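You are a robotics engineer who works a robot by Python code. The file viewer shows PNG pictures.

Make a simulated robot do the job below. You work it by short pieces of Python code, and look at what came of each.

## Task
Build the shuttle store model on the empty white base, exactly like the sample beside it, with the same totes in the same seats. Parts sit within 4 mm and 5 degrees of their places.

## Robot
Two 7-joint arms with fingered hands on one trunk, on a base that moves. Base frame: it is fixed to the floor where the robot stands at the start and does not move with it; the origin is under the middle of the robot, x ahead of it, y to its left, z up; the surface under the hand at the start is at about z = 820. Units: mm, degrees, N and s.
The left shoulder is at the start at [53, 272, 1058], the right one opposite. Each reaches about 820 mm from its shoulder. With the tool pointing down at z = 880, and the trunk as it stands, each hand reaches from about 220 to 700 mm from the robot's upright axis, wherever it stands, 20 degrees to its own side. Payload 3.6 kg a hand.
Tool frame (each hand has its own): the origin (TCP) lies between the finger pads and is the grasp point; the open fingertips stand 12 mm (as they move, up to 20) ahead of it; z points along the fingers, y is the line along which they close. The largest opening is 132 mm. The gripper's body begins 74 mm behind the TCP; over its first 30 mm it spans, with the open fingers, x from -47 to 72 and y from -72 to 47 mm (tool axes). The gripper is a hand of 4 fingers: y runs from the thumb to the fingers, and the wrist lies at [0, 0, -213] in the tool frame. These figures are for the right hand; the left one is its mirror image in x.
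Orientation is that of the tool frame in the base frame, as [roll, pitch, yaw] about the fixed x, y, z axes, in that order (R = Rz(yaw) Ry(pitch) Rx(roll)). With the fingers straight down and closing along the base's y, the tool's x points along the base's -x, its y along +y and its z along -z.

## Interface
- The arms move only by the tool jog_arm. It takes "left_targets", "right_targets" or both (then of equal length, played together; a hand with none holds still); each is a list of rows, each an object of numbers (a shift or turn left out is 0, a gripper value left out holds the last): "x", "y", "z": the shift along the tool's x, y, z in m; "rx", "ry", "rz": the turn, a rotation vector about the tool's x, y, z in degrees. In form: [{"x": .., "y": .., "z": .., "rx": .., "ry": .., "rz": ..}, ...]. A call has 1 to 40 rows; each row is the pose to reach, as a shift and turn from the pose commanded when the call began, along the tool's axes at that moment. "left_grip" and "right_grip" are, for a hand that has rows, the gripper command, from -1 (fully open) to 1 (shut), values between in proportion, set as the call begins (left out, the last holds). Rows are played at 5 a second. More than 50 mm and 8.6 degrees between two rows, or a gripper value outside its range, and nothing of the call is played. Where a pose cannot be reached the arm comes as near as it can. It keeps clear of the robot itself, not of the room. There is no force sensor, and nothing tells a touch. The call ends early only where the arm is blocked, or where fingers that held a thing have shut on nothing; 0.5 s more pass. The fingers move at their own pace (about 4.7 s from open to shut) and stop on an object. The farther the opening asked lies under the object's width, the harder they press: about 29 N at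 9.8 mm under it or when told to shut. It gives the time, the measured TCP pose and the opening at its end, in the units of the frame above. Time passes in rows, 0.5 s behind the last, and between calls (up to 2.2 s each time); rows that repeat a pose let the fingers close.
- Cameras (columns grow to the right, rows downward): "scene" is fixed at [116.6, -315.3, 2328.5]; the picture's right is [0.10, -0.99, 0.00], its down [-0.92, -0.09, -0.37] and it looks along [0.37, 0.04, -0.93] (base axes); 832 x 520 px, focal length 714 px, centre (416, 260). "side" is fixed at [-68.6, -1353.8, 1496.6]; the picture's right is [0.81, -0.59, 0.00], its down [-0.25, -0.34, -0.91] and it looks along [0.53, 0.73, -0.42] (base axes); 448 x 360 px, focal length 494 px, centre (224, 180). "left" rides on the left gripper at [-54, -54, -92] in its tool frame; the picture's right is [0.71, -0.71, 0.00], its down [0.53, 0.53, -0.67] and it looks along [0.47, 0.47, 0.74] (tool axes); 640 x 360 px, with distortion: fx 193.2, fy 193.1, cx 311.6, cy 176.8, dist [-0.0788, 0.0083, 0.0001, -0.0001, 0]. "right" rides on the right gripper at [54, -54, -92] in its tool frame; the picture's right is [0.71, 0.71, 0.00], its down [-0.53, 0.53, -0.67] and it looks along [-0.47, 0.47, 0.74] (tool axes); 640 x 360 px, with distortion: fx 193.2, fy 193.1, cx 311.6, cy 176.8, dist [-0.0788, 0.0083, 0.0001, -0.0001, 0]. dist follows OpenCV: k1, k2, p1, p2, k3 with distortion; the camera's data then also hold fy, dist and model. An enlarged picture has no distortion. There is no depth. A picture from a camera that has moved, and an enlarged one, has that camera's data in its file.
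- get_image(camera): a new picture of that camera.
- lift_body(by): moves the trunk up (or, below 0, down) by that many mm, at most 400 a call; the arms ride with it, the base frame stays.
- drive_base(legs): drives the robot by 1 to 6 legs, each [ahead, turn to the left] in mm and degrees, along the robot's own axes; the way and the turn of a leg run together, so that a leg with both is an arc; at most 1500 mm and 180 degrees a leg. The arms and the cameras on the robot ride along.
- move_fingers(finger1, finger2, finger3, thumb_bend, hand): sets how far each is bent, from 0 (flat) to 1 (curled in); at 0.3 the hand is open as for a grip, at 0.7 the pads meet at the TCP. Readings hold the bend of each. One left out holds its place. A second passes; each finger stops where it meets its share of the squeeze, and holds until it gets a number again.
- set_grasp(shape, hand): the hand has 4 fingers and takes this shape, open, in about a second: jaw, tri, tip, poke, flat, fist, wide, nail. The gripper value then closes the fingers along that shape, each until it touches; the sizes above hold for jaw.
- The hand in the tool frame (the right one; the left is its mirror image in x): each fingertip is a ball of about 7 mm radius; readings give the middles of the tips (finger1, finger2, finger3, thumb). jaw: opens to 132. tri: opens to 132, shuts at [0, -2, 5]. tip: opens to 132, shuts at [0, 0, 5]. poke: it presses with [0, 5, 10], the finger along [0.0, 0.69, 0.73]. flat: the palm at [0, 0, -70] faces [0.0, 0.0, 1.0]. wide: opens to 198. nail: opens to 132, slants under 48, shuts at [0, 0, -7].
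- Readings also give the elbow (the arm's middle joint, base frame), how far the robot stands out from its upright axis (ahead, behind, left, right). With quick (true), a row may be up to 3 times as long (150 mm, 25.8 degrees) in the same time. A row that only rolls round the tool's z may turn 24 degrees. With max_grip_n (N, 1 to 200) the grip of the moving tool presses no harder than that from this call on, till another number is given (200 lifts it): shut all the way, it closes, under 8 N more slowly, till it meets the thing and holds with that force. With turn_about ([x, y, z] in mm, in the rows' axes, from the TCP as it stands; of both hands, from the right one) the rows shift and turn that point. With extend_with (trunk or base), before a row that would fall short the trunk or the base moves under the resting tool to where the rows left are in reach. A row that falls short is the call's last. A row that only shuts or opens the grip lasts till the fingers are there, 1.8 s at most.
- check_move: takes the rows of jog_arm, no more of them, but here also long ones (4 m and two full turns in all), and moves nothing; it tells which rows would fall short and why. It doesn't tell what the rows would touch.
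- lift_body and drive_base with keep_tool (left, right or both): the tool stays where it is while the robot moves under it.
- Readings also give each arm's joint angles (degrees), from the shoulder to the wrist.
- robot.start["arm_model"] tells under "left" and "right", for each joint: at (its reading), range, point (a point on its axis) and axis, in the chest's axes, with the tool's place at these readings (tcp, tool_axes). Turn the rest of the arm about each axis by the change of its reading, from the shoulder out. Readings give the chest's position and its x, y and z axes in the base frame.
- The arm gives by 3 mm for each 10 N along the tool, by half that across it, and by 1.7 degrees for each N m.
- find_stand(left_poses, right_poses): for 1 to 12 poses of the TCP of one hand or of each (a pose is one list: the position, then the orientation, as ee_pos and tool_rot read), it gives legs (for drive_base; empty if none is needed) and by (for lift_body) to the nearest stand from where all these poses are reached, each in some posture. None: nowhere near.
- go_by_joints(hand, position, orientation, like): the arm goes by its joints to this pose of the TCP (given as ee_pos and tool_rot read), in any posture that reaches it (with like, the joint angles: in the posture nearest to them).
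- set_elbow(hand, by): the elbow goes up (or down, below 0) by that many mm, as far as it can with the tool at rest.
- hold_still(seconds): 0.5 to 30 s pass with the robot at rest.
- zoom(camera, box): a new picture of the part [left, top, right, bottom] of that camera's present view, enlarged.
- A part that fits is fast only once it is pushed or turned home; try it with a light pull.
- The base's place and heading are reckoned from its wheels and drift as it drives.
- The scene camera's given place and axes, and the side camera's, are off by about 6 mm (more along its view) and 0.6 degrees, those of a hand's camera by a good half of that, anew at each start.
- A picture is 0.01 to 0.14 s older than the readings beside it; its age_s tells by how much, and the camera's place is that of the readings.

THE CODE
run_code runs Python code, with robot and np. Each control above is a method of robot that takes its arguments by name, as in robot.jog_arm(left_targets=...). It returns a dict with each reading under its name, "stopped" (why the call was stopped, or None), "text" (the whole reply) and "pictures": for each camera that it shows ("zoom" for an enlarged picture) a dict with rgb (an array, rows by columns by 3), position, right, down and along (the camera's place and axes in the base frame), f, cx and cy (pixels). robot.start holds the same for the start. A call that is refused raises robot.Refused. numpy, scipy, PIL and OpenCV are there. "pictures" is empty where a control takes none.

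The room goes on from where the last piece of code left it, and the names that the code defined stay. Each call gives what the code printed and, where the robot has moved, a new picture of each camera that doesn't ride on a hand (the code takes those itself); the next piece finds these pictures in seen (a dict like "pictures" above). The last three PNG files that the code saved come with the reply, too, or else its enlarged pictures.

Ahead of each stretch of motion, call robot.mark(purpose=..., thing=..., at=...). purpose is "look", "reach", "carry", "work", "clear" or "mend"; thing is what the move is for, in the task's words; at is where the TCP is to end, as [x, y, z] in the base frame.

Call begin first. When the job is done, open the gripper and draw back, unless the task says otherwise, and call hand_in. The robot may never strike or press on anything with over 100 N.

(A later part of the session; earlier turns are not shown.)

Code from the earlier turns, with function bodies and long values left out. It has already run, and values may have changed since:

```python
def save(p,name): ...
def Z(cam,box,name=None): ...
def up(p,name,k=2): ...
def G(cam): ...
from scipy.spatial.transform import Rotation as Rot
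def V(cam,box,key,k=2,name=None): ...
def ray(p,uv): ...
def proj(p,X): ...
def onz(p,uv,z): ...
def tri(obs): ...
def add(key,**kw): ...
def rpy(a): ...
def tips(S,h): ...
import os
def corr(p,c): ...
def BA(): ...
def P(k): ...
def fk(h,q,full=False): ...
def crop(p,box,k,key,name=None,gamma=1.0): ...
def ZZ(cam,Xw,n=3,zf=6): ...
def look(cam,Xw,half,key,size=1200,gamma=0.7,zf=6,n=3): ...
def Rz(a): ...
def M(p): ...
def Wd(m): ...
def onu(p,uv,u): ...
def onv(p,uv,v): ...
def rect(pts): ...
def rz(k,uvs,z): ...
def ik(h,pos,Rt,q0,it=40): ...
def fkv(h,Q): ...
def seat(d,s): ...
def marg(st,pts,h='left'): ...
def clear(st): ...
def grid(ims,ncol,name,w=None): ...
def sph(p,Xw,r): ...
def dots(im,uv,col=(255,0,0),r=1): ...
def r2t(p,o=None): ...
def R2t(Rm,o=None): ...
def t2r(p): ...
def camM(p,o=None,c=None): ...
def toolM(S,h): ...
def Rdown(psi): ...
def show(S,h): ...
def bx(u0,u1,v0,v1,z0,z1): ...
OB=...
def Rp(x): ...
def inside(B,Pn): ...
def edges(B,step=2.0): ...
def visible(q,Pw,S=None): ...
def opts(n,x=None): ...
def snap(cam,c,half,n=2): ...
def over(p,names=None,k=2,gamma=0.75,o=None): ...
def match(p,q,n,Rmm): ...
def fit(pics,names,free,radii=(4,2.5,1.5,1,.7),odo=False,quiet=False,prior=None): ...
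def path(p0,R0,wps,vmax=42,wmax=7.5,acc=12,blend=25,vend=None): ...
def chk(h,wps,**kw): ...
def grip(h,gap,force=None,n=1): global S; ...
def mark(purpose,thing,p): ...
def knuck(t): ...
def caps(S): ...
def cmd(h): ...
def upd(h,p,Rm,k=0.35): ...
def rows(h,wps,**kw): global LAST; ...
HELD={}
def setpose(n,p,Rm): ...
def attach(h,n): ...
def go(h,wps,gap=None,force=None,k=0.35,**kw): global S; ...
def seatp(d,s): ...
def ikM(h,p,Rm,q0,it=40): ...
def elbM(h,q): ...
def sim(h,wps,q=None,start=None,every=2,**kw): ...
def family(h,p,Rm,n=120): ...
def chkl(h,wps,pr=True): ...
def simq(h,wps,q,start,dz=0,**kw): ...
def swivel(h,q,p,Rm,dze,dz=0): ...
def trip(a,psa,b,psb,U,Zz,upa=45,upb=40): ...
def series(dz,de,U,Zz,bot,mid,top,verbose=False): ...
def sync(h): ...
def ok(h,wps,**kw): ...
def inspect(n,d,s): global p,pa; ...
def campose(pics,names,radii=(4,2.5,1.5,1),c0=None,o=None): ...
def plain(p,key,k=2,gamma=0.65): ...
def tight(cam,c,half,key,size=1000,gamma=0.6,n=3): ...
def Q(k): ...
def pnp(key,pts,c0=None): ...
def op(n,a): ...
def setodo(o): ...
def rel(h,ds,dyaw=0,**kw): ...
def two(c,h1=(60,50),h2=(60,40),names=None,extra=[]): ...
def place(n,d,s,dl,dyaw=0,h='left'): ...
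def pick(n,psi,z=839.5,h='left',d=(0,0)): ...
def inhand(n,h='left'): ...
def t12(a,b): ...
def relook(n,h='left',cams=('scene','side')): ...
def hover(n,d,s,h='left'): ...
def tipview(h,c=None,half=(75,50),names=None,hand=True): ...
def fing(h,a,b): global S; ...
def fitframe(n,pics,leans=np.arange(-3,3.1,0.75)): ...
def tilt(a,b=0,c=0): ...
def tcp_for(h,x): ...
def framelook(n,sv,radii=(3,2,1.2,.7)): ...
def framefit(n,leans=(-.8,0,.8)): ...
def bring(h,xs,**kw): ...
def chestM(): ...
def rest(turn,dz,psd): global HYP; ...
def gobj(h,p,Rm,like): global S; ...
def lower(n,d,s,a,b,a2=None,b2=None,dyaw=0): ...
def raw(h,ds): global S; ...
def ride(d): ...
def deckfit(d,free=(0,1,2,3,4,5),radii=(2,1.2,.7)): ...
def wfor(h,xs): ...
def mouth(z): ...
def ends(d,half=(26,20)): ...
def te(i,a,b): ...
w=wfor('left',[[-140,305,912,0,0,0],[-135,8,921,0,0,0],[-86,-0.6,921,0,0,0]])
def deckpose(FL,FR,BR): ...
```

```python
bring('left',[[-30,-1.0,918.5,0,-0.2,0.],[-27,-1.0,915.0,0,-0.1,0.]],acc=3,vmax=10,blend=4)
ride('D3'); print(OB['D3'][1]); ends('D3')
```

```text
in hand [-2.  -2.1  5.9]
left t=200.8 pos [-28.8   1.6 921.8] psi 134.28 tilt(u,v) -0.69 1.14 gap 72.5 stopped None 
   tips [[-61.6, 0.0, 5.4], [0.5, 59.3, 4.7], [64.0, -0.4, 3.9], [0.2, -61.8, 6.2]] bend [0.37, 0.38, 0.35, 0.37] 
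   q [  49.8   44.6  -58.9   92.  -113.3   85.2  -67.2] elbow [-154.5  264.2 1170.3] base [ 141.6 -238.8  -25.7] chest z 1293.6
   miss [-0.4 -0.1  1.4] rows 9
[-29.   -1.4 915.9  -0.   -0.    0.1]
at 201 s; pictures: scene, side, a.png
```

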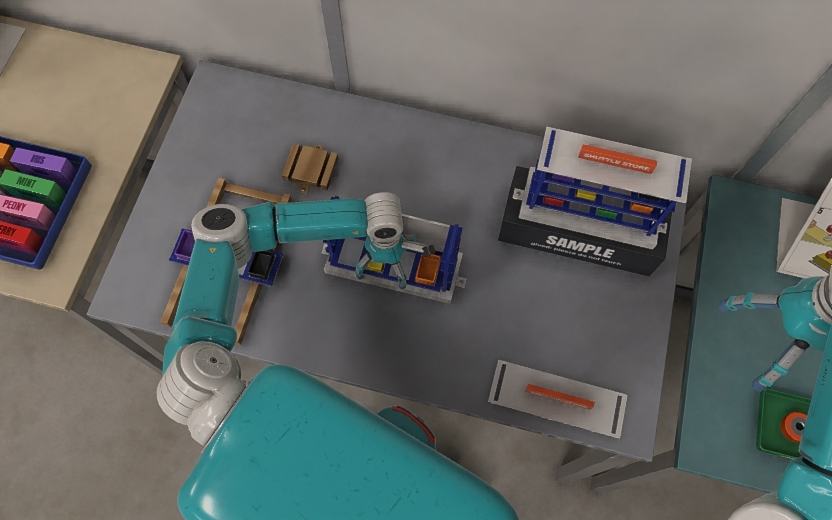

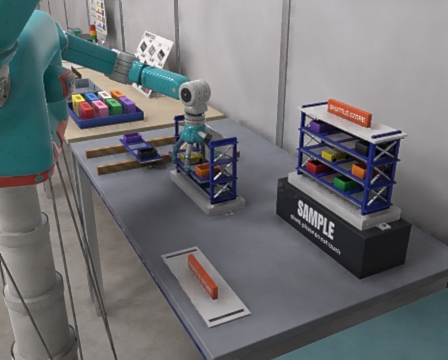

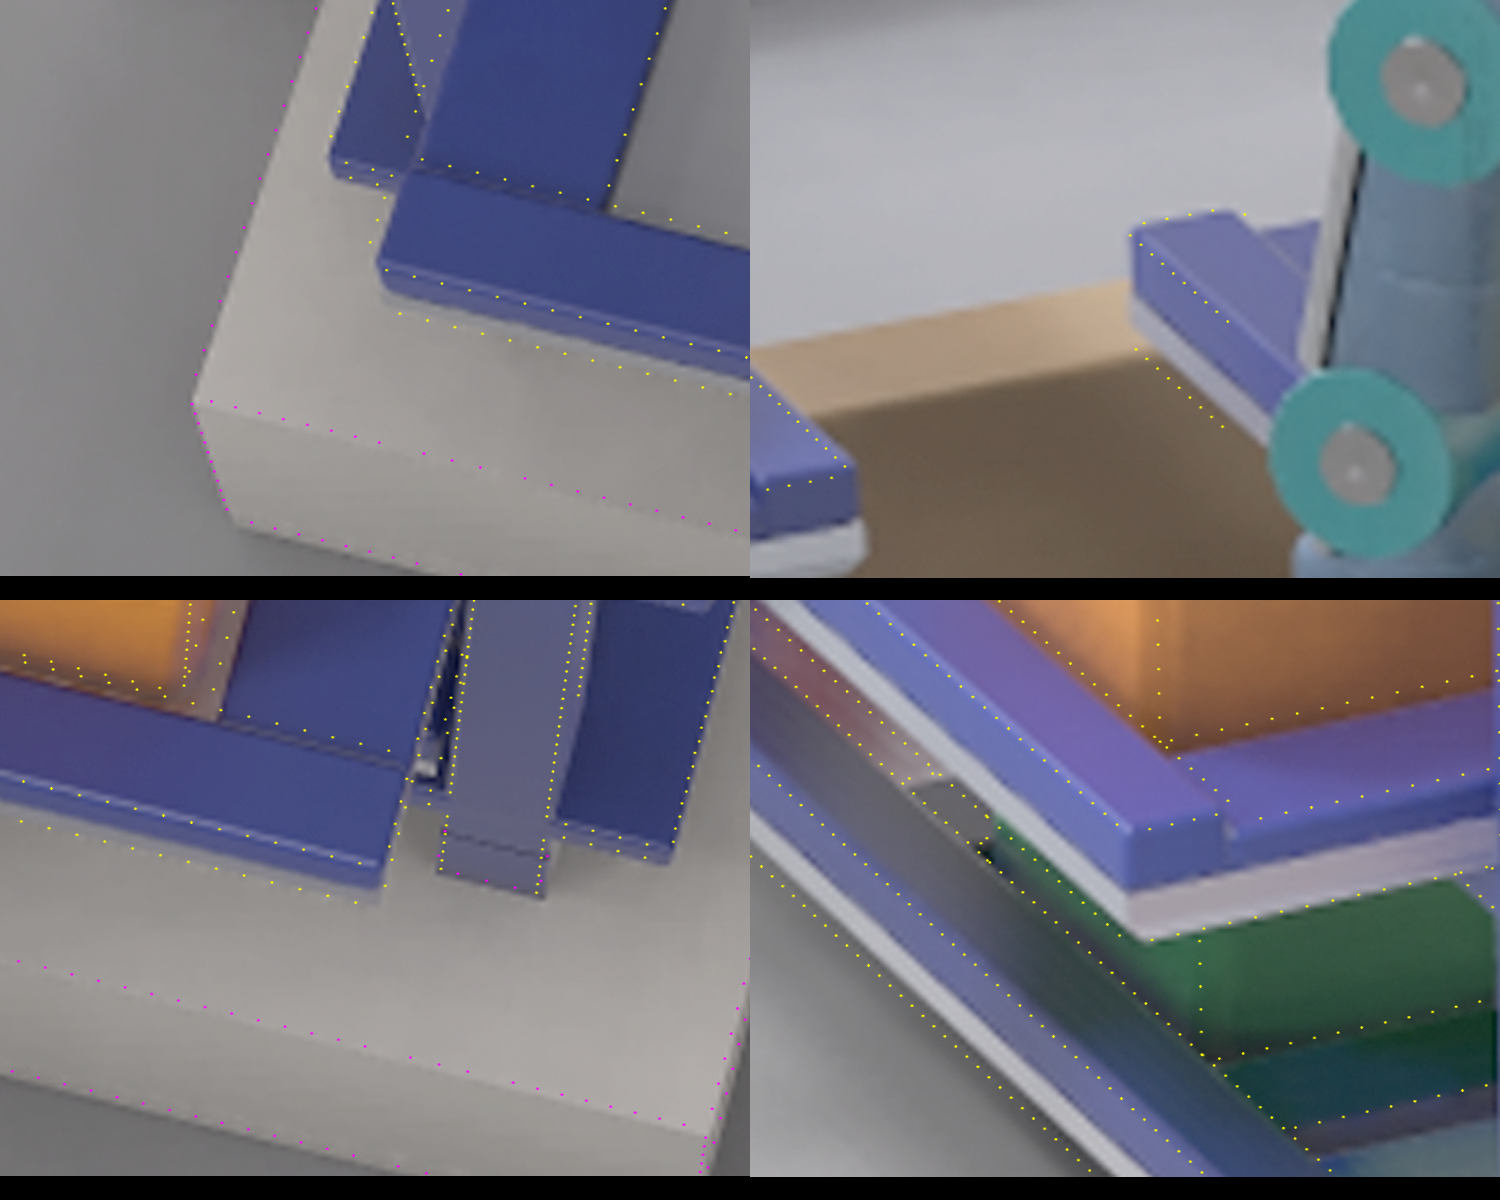

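```python
te(0,(375,263),(1129,230)); te(1,(383,866),(1130,832))
mark('clear','middle deck',[-29,2,968])
grip('left',132,n=2); HELD.pop('left'); sync('left')
OB['D3'][1]=np.array([-28.7,-1.2,915.4,0,0,0.]); ride('D3')
w=[([-29.5,2.5,968],134.7),([-137,2,968],135),([-137,2,925.3],135)]
ok('left',w,blend=12,acc=8)
mark('reach','middle deck',[-137,2,925.3])
go('left',w,blend=12,acc=8,vmax=30)
tipview('left',c=np.array([-75,0,925]),half=(130,85),hand=False)
```

```text
(array([-68.5, 117.4, 924.4]), [0.0, 0.0])
(array([ -68. , -121. ,  924.4]), [0.0, 0.0])
left t=201.7 pos [-27.9   3.9 920.7] psi 134.28 tilt(u,v) -0.69 1.14 gap 123.5 stopped None 
   tips [[-69.1, -0.6, 5.2], [0.0, 69.3, 4.3], [73.1, 0.7, 3.6], [0.2, -69.4, 4.9]] bend [0.31, 0.32, 0.3, 0.33] 
   q [  49.7   44.6  -59.    91.9 -113.4   85.   -67.3] elbow [-154.5  264.2 1170.3] base [ 141.6 -238.8  -25.7] chest z 1293.6
left t=204.4 pos [-138.1    1.8  924.6] psi 134.78 tilt(u,v) 0.14 -0.00 gap 131.4 stopped None 
   tips [[-73.1, -0.2, 5.0], [0.1, 72.7, 5.7], [73.6, 0.6, 5.1], [-0.3, -72.9, 4.3]] bend [0.3, 0.3, 0.3, 0.3] 
   q [  43.7   47.5  -61.9  116.7 -120.2   90.2  -46.9] elbow [-172.4  289.6 1153. ] base [ 141.6 -238.8  -25.7] chest z 1293.7
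   miss [-1.1 -0.2 -0.7] rows 11
at 204 s; pictures: scene, side, a.png
```

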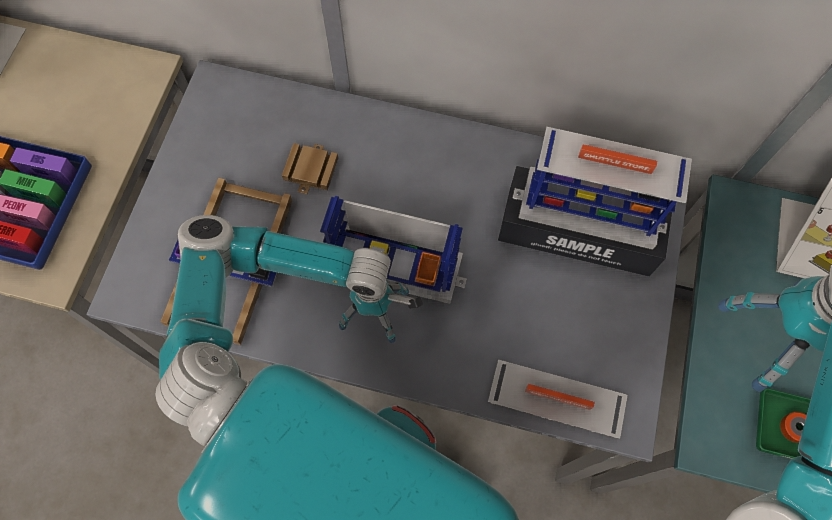

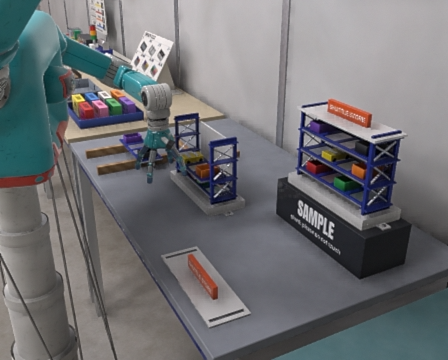

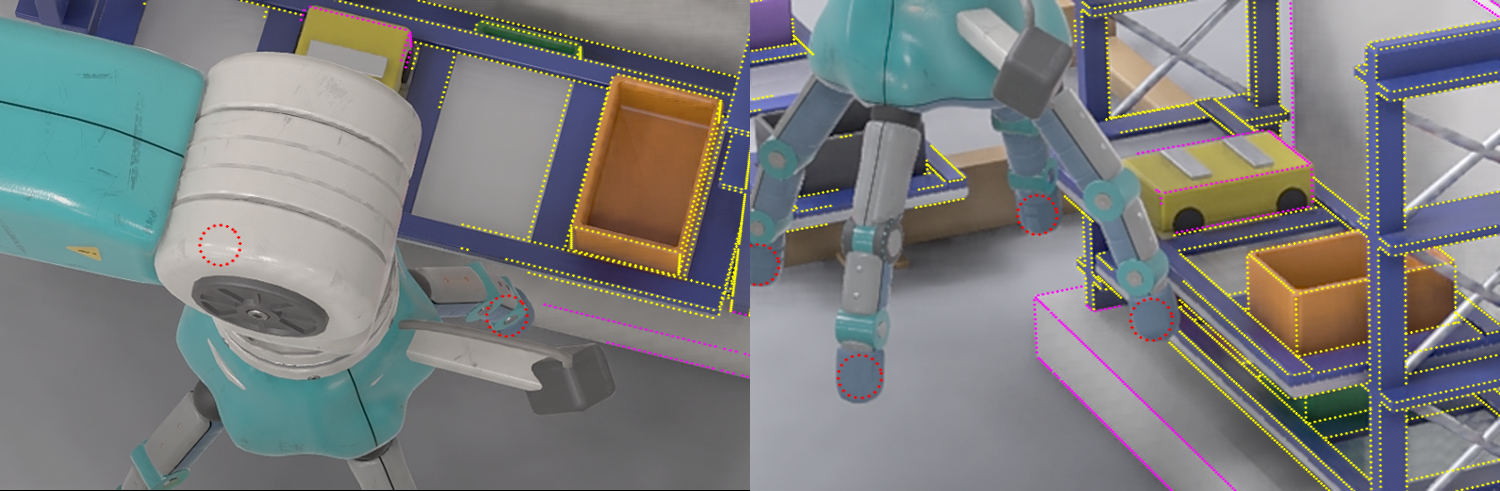

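```python
mark('work','middle deck',[-98,2,925.3])
go('left',[([-98.2,2,925.3],135)],vmax=8,acc=3)
OB['D3'][1][:2]=[0.4,-1]; ride('D3'); ends('D3')
```

```text
left t=206.4 pos [-101.2   -0.4  926.1] psi 134.28 tilt(u,v) -0.21 0.07 gap 131.9 stopped None 
   tips [[-68.3, -0.5, 7.0], [0.2, 71.9, 5.8], [73.6, 0.6, 5.1], [-0.3, -72.9, 4.3]] bend [0.32, 0.3, 0.3, 0.3] 
   q [  46.1   47.2  -60.9  109.3 -117.5   88.1  -53.6] elbow [-163.4  280.5 1162.4] base [ 141.6 -238.8  -25.7] chest z 1292.9
   miss [-3.  -2.4  0.8] rows 8
at 206 s; pictures: scene, side, a.png
```

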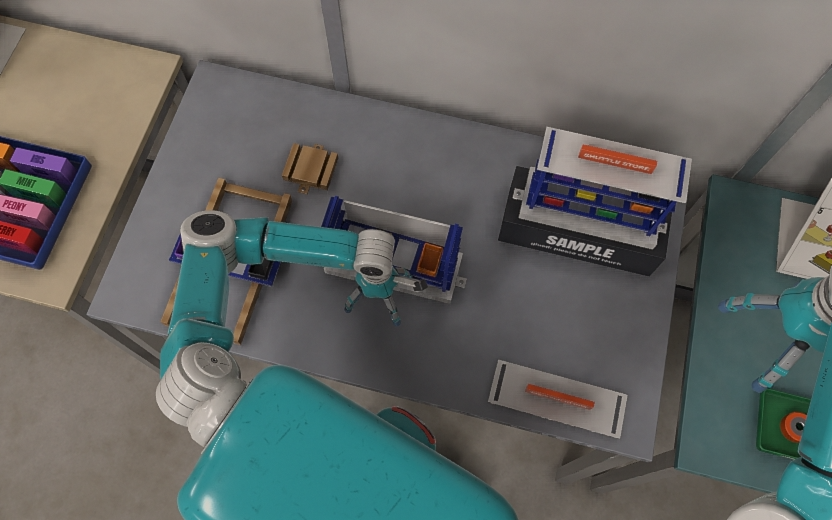

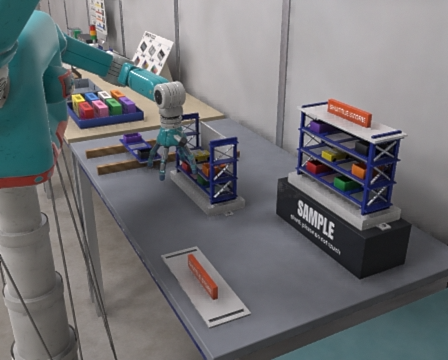

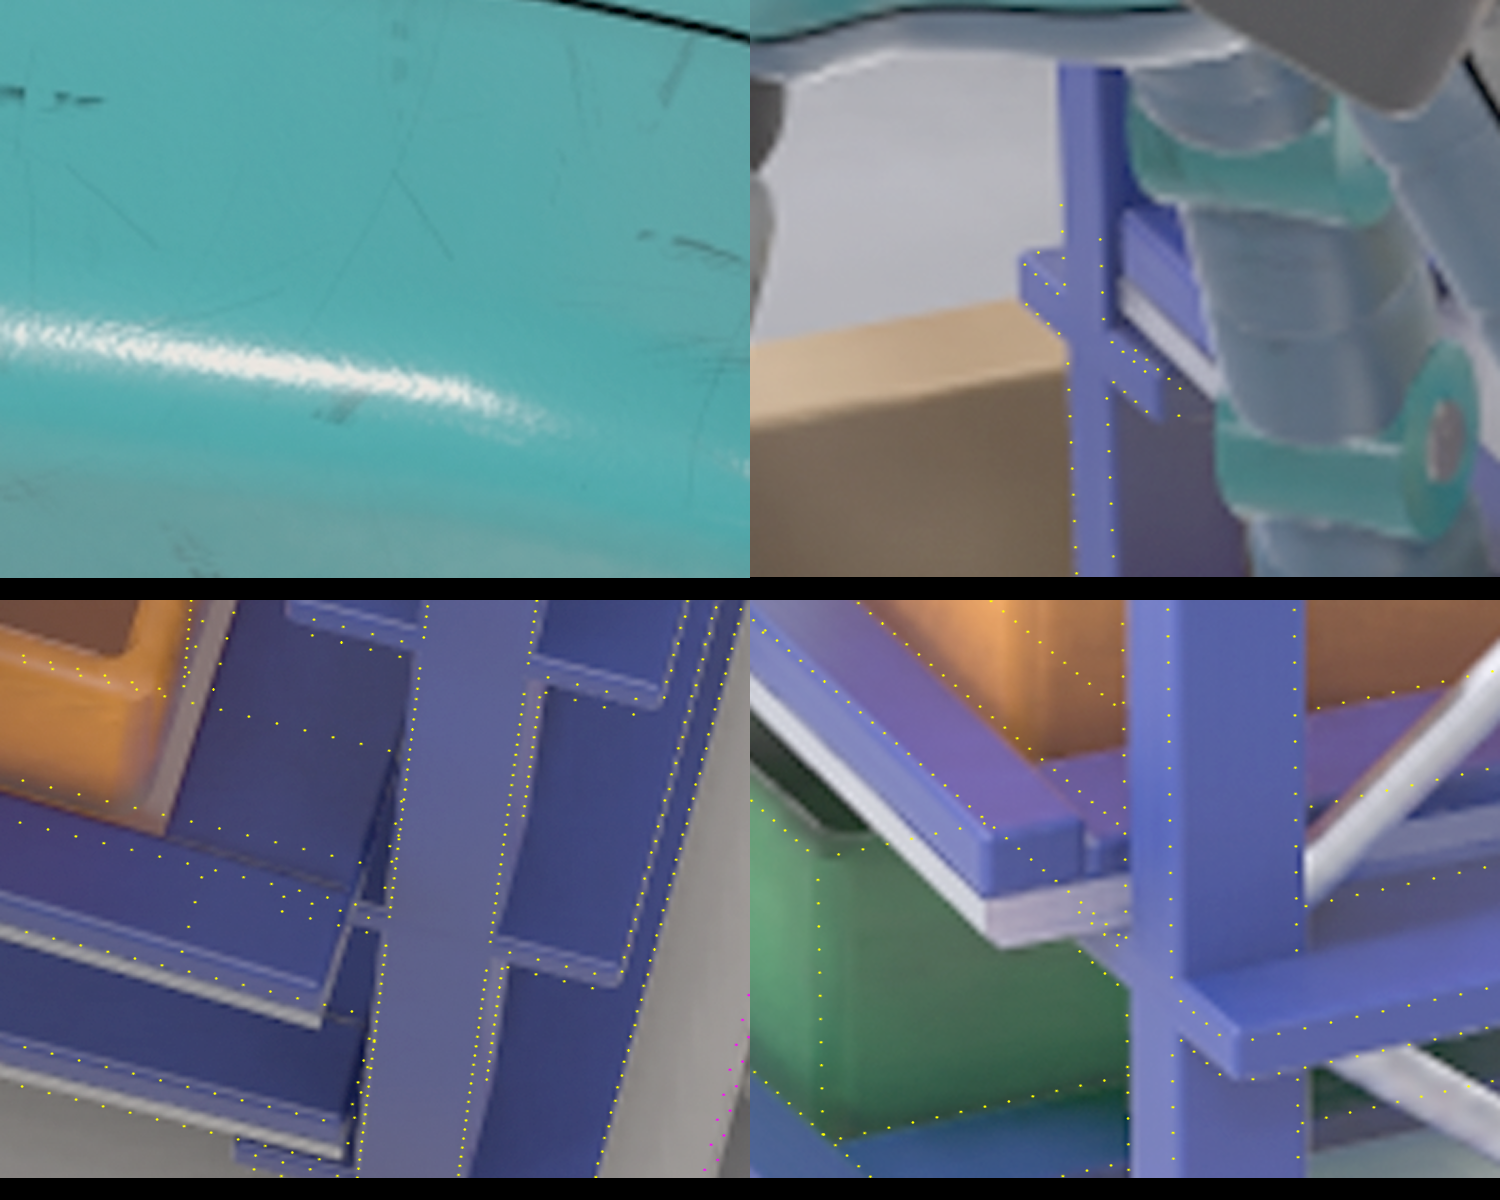

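```python
FR=te(1,(323,990),(986,842))
two([28,-120,922],h1=(26,22),h2=(30,25)); os.replace('a.png','b.png')
two([38,119,922],h1=(26,22),h2=(30,25))
```

```text
(array([ -49. , -118.7,  924.5]), [0.0, 0.0])
at 206 s; pictures: b.png, a.png
```

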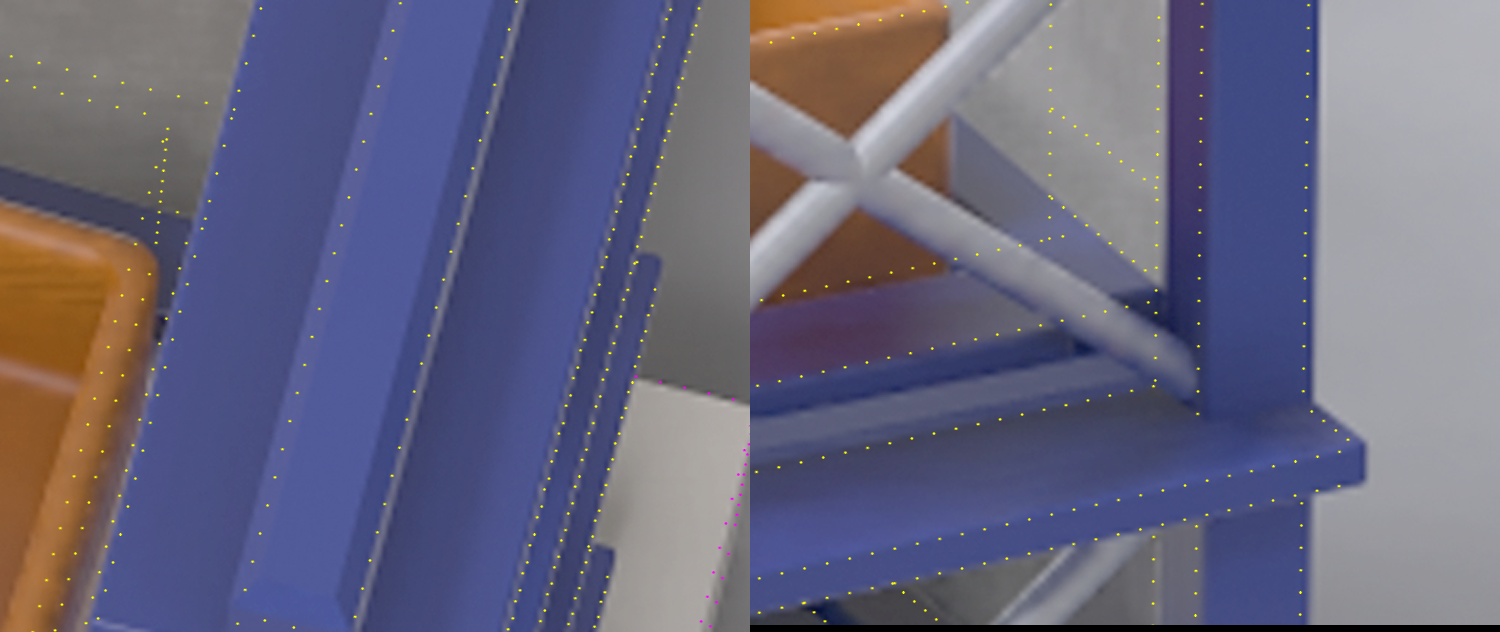

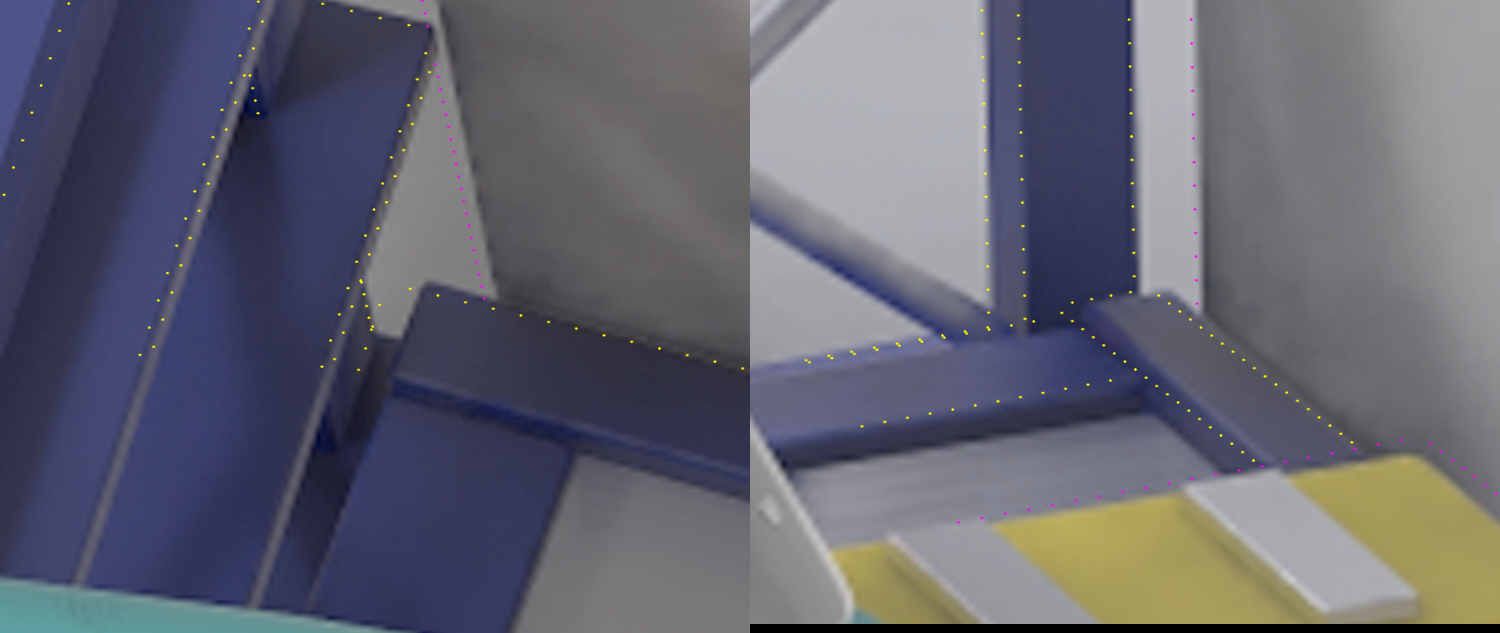

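```python
BL=t12((425,281),(1168,291)); d=BL-FR; yaw=np.degrees(np.arctan2(d[1],d[0])-np.arctan2(238.3,79.2)); print('yaw',yaw,np.linalg.norm(d[:2]),np.hypot(238.3,79.2))
OB['D3'][1]=np.array([*((BL+FR)/2)[:2],915.4,0,0,yaw]); ride('D3'); print(op('D3',[39.6,-119.15,0]),op('D3',[-39.6,119.15,0]))
mark('mend','middle deck',[-100,6,925.3])
raw('left',[(-1,0.5,0),(-1.5,1.5,0),(-1.5,2.5,0),(-1.5,3.5,0),(-1.5,4.5,0)])
two([28,-120,922],h1=(26,22),h2=(30,25)); os.replace('a.png','b.png'); ends('D3')
```

```text
(array([ 40.4, 116. , 924.5]), [0.1, 0.1])
yaw -2.473688348634213 251.08081610708925 251.11656655824206
[  30.1 -122.1  915.4] [-38.7 119.4 915.4]
left t=207.6 pos [-104.     3.8  924.4] psi 133.78 tilt(u,v) 0.15 0.28 gap 131.9 stopped None 
   tips [[-72.9, 0.7, 6.0], [0.2, 71.9, 5.8], [73.6, 0.6, 5.1], [-0.3, -72.9, 4.3]] bend [0.29, 0.3, 0.3, 0.3] 
   q [  45.7   47.8  -61.   110.  -117.3   88.1  -53.8] elbow [-168.3  283.5 1165.3] base [ 141.6 -238.8  -25.7] chest z 1292.9
at 208 s; pictures: scene, side, b.png, a.png
```

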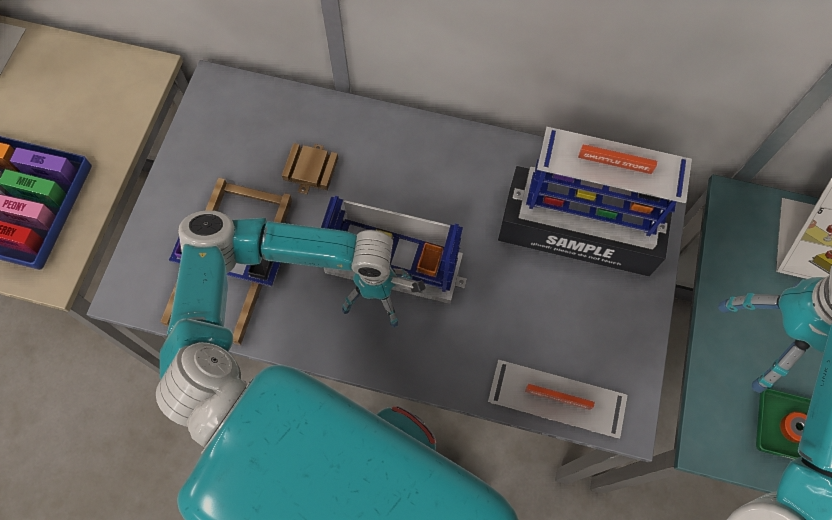

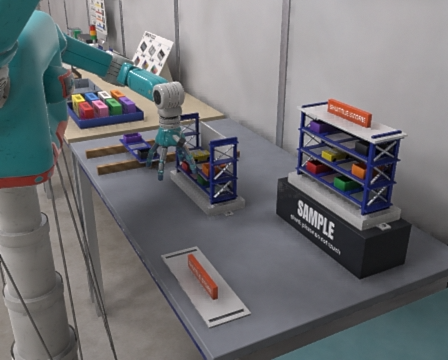

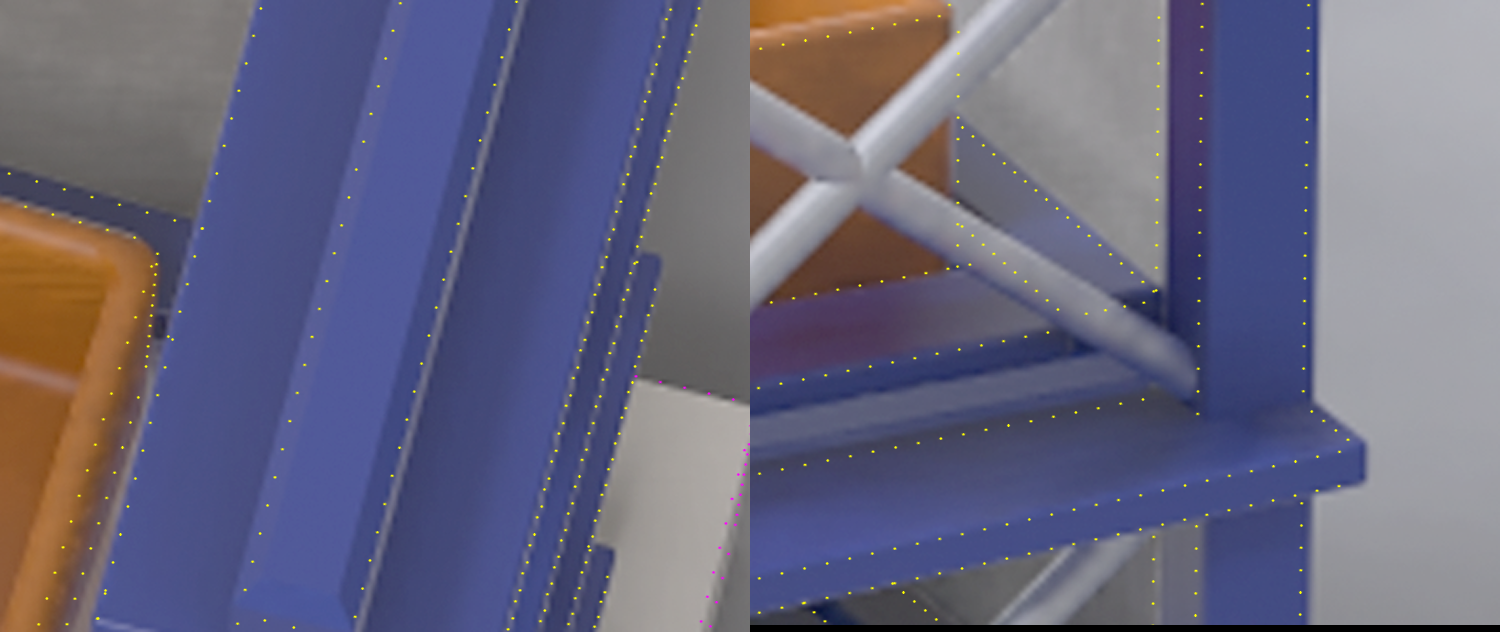

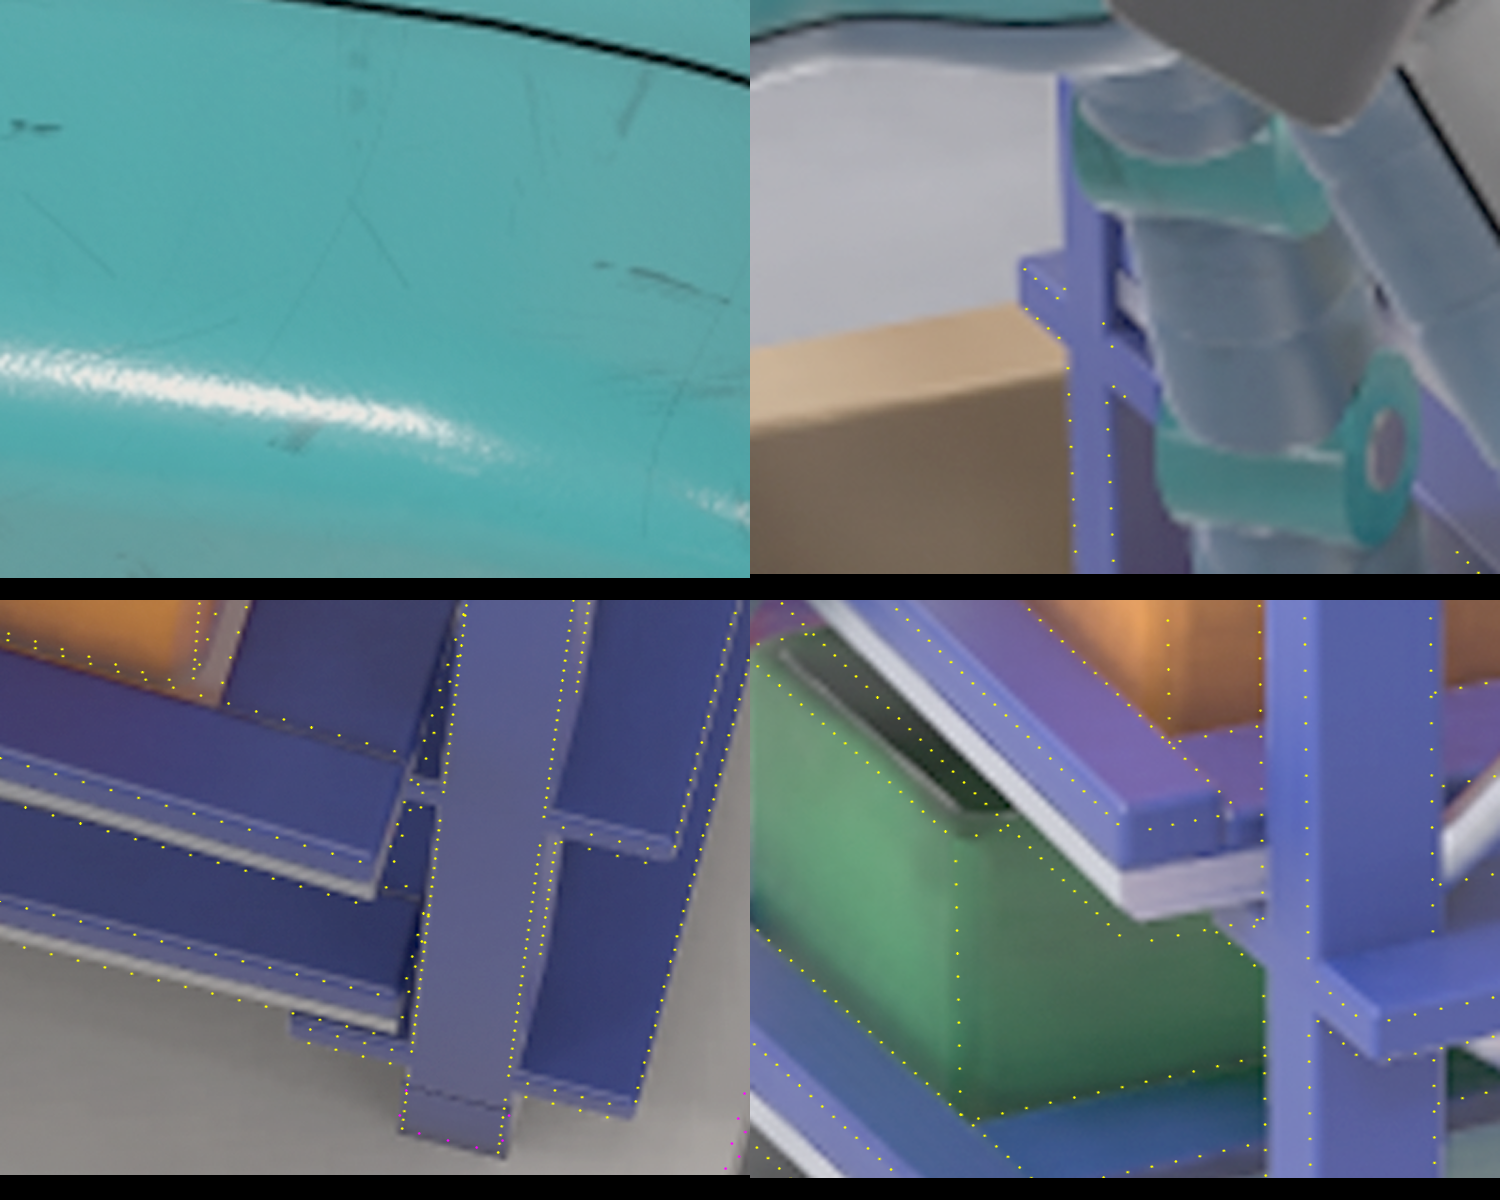

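```python
FR=te(1,(373,860),(1124,808)); print('right ledge outer front corner'); te(1,(675,848),(1377,1013))
two([38,119,922],h1=(26,22),h2=(30,25))
pl=snap('left',[-40,120,920],30,n=3); pr=snap('left',[-20,-60,920],70,n=3)
grid([over(pl,k=750/pl['rgb'].shape[1]),over(pr,k=750/pr['rgb'].shape[1])],2,'b.png')
```

```text
(array([ -49. , -118.4,  925.5]), [0.1, 0.1])
right ledge outer front corner
(array([ -39.4, -138.1,  916. ]), [0.2, 0.2])
at 208 s; pictures: a.png, b.png
```

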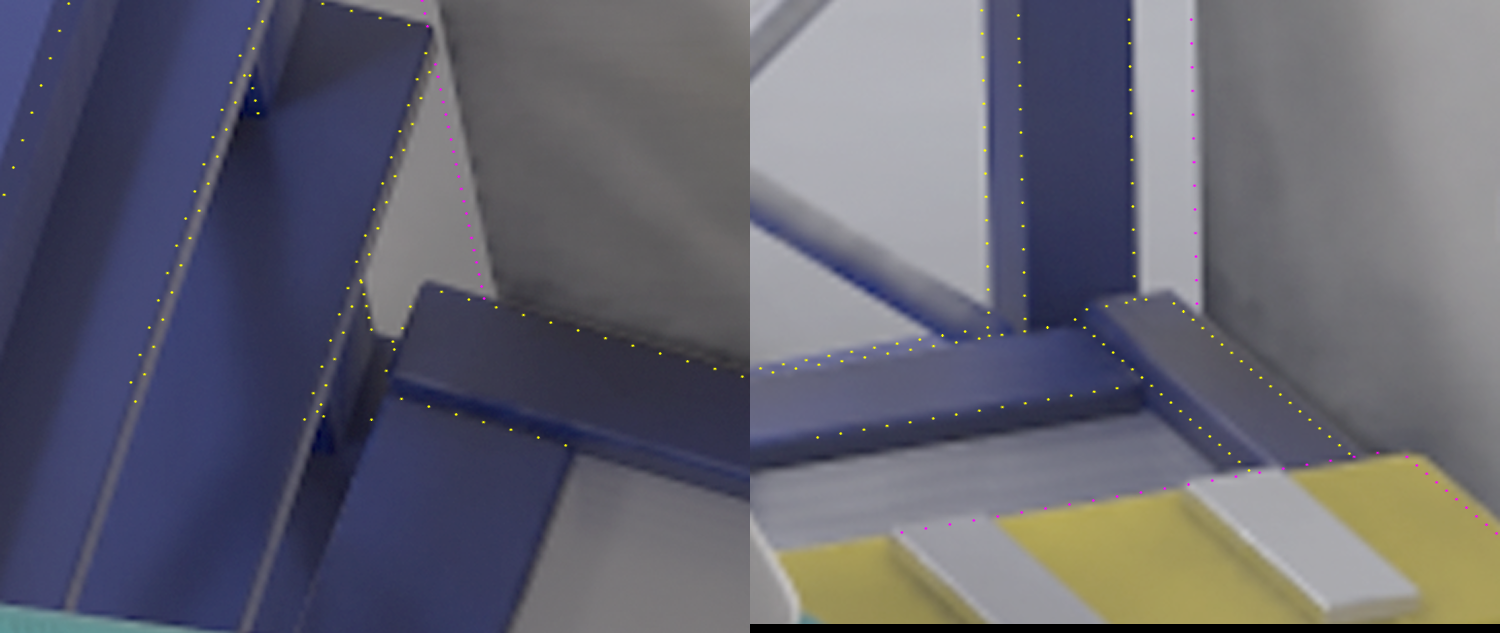

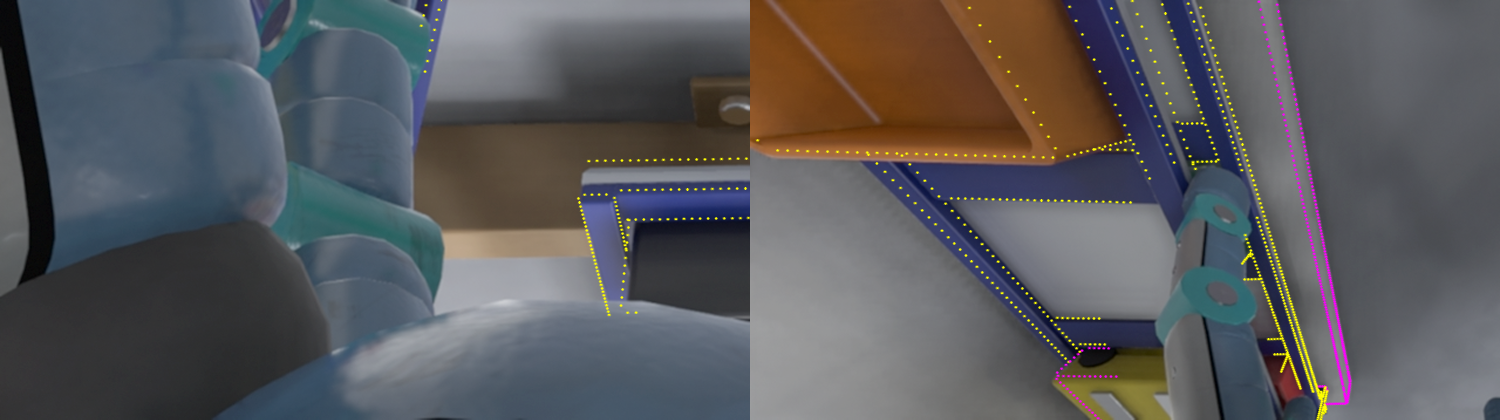

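```python
raw('left',[(0,1,-.2),(0,2,-.4),(0,3,-.5),(0,4,-.5),(0,5,-.5)])
two([38,119,922],h1=(26,22),h2=(30,25)); os.replace('a.png','b.png'); ends('D3')
```

```text
left t=209.0 pos [-104.2    9.3  924.1] psi 133.48 tilt(u,v) -0.06 0.36 gap 131.6 stopped None 
   tips [[-74.1, 0.2, 4.7], [0.2, 71.9, 5.8], [73.6, 0.6, 5.1], [-0.3, -72.9, 4.3]] bend [0.29, 0.3, 0.3, 0.3] 
   q [  45.3   48.6  -61.   110.4 -117.4   87.7  -54.5] elbow [-167.2  293.9 1163.6] base [ 141.6 -238.8  -25.7] chest z 1292.9
at 209 s; pictures: scene, side, b.png, a.png
```

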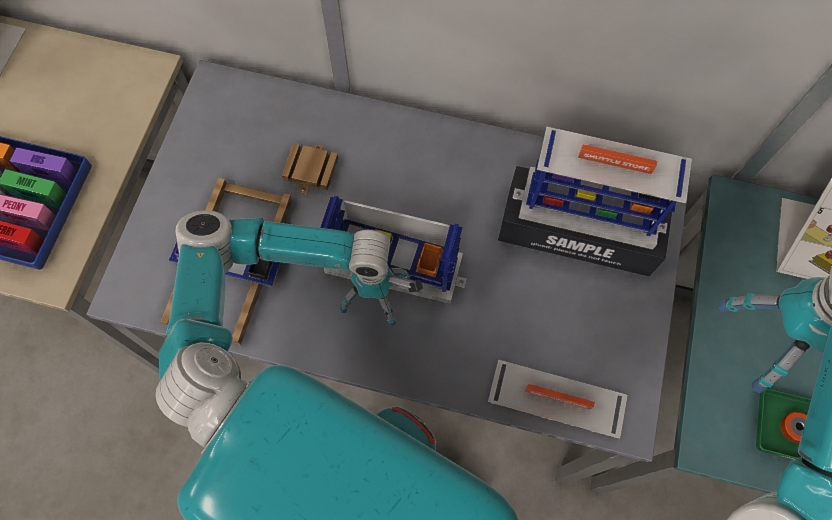

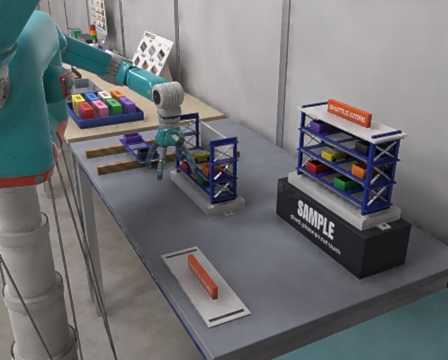

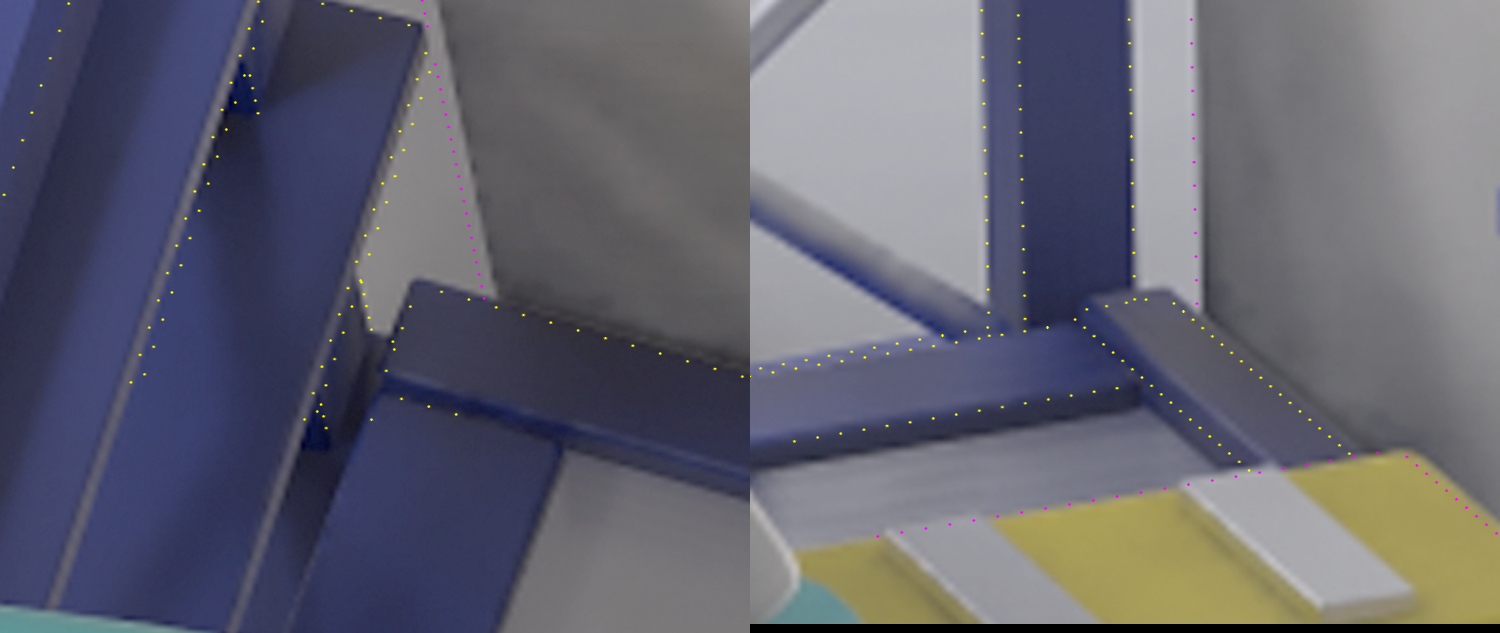

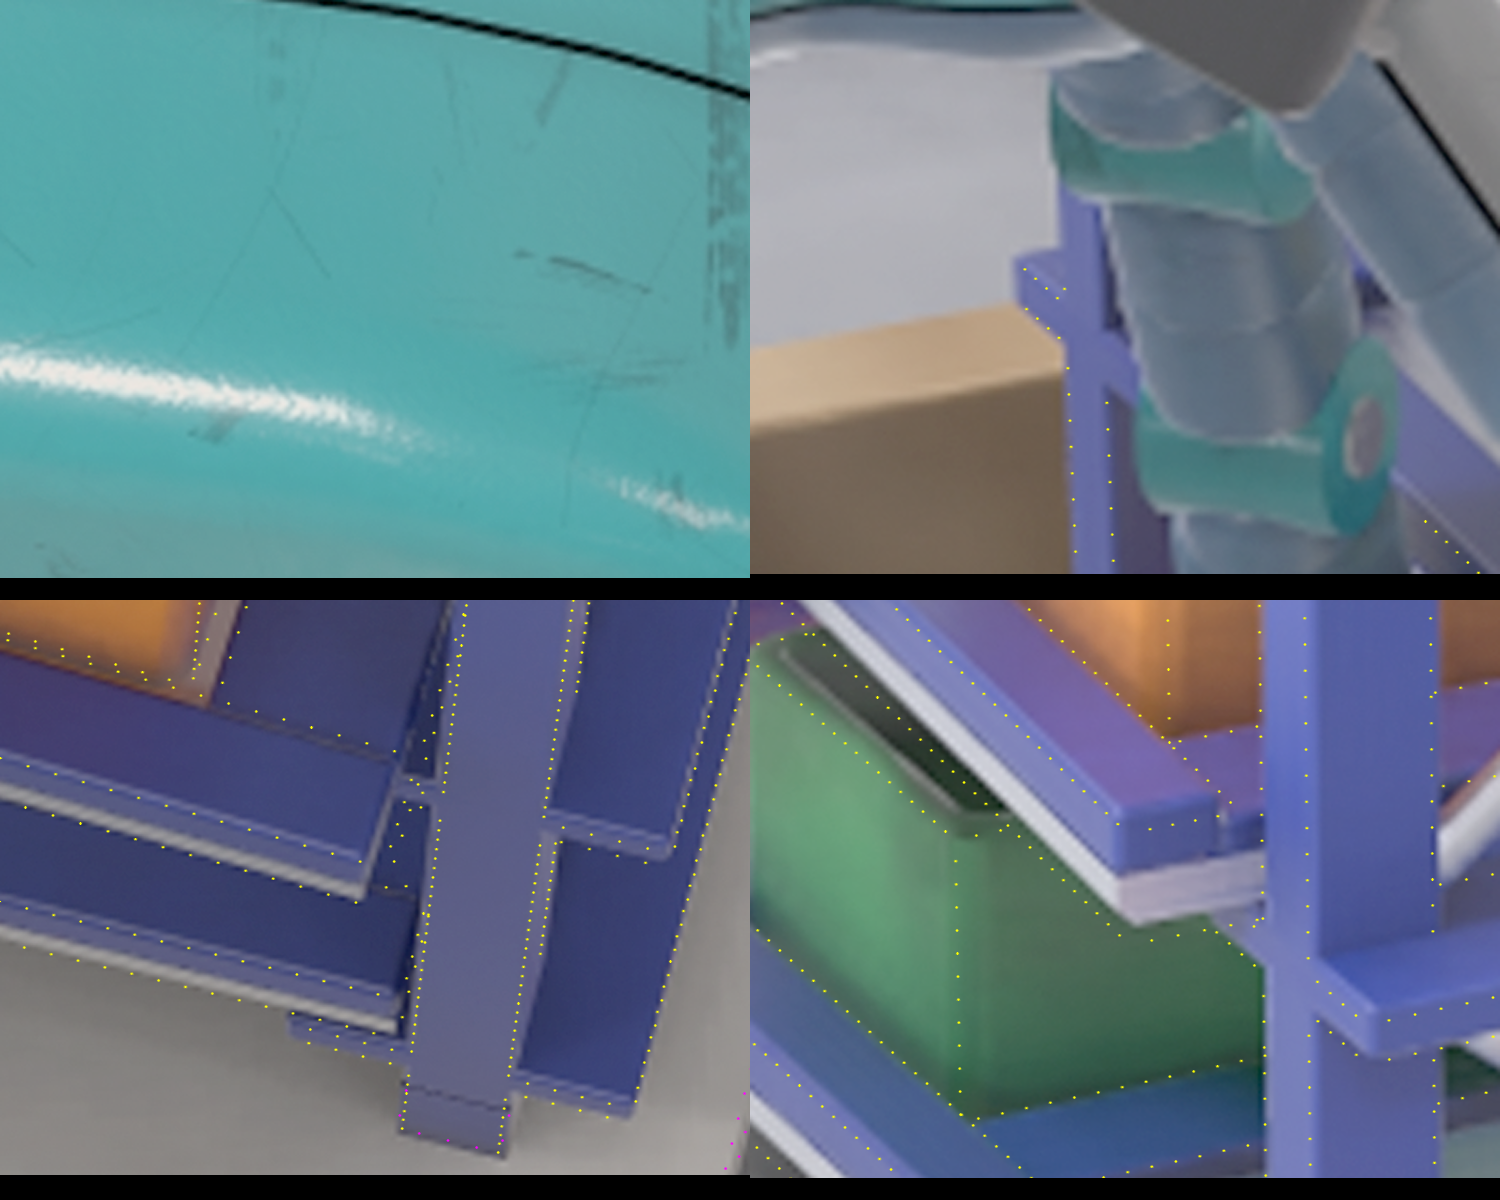

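```python
raw('left',[(0,1,0),(0,2,0),(0,3,0),(0,4,0)])
two([38,119,922],h1=(26,22),h2=(30,25)); os.replace('a.png','b.png'); ends('D3')
```

```text
left t=210.0 pos [-102.7   12.5  926. ] psi 133.48 tilt(u,v) -0.06 0.36 gap 131.8 stopped None 
   tips [[-72.2, -0.6, 4.8], [0.2, 71.9, 5.8], [73.6, 0.6, 5.1], [-0.3, -72.9, 4.3]] bend [0.3, 0.3, 0.3, 0.3] 
   q [  45.1   49.3  -60.8  110.7 -117.1   87.6  -54.7] elbow [-168.8  295.  1163.4] base [ 141.6 -238.8  -25.7] chest z 1292.9
at 210 s; pictures: scene, side, b.png, a.png
```

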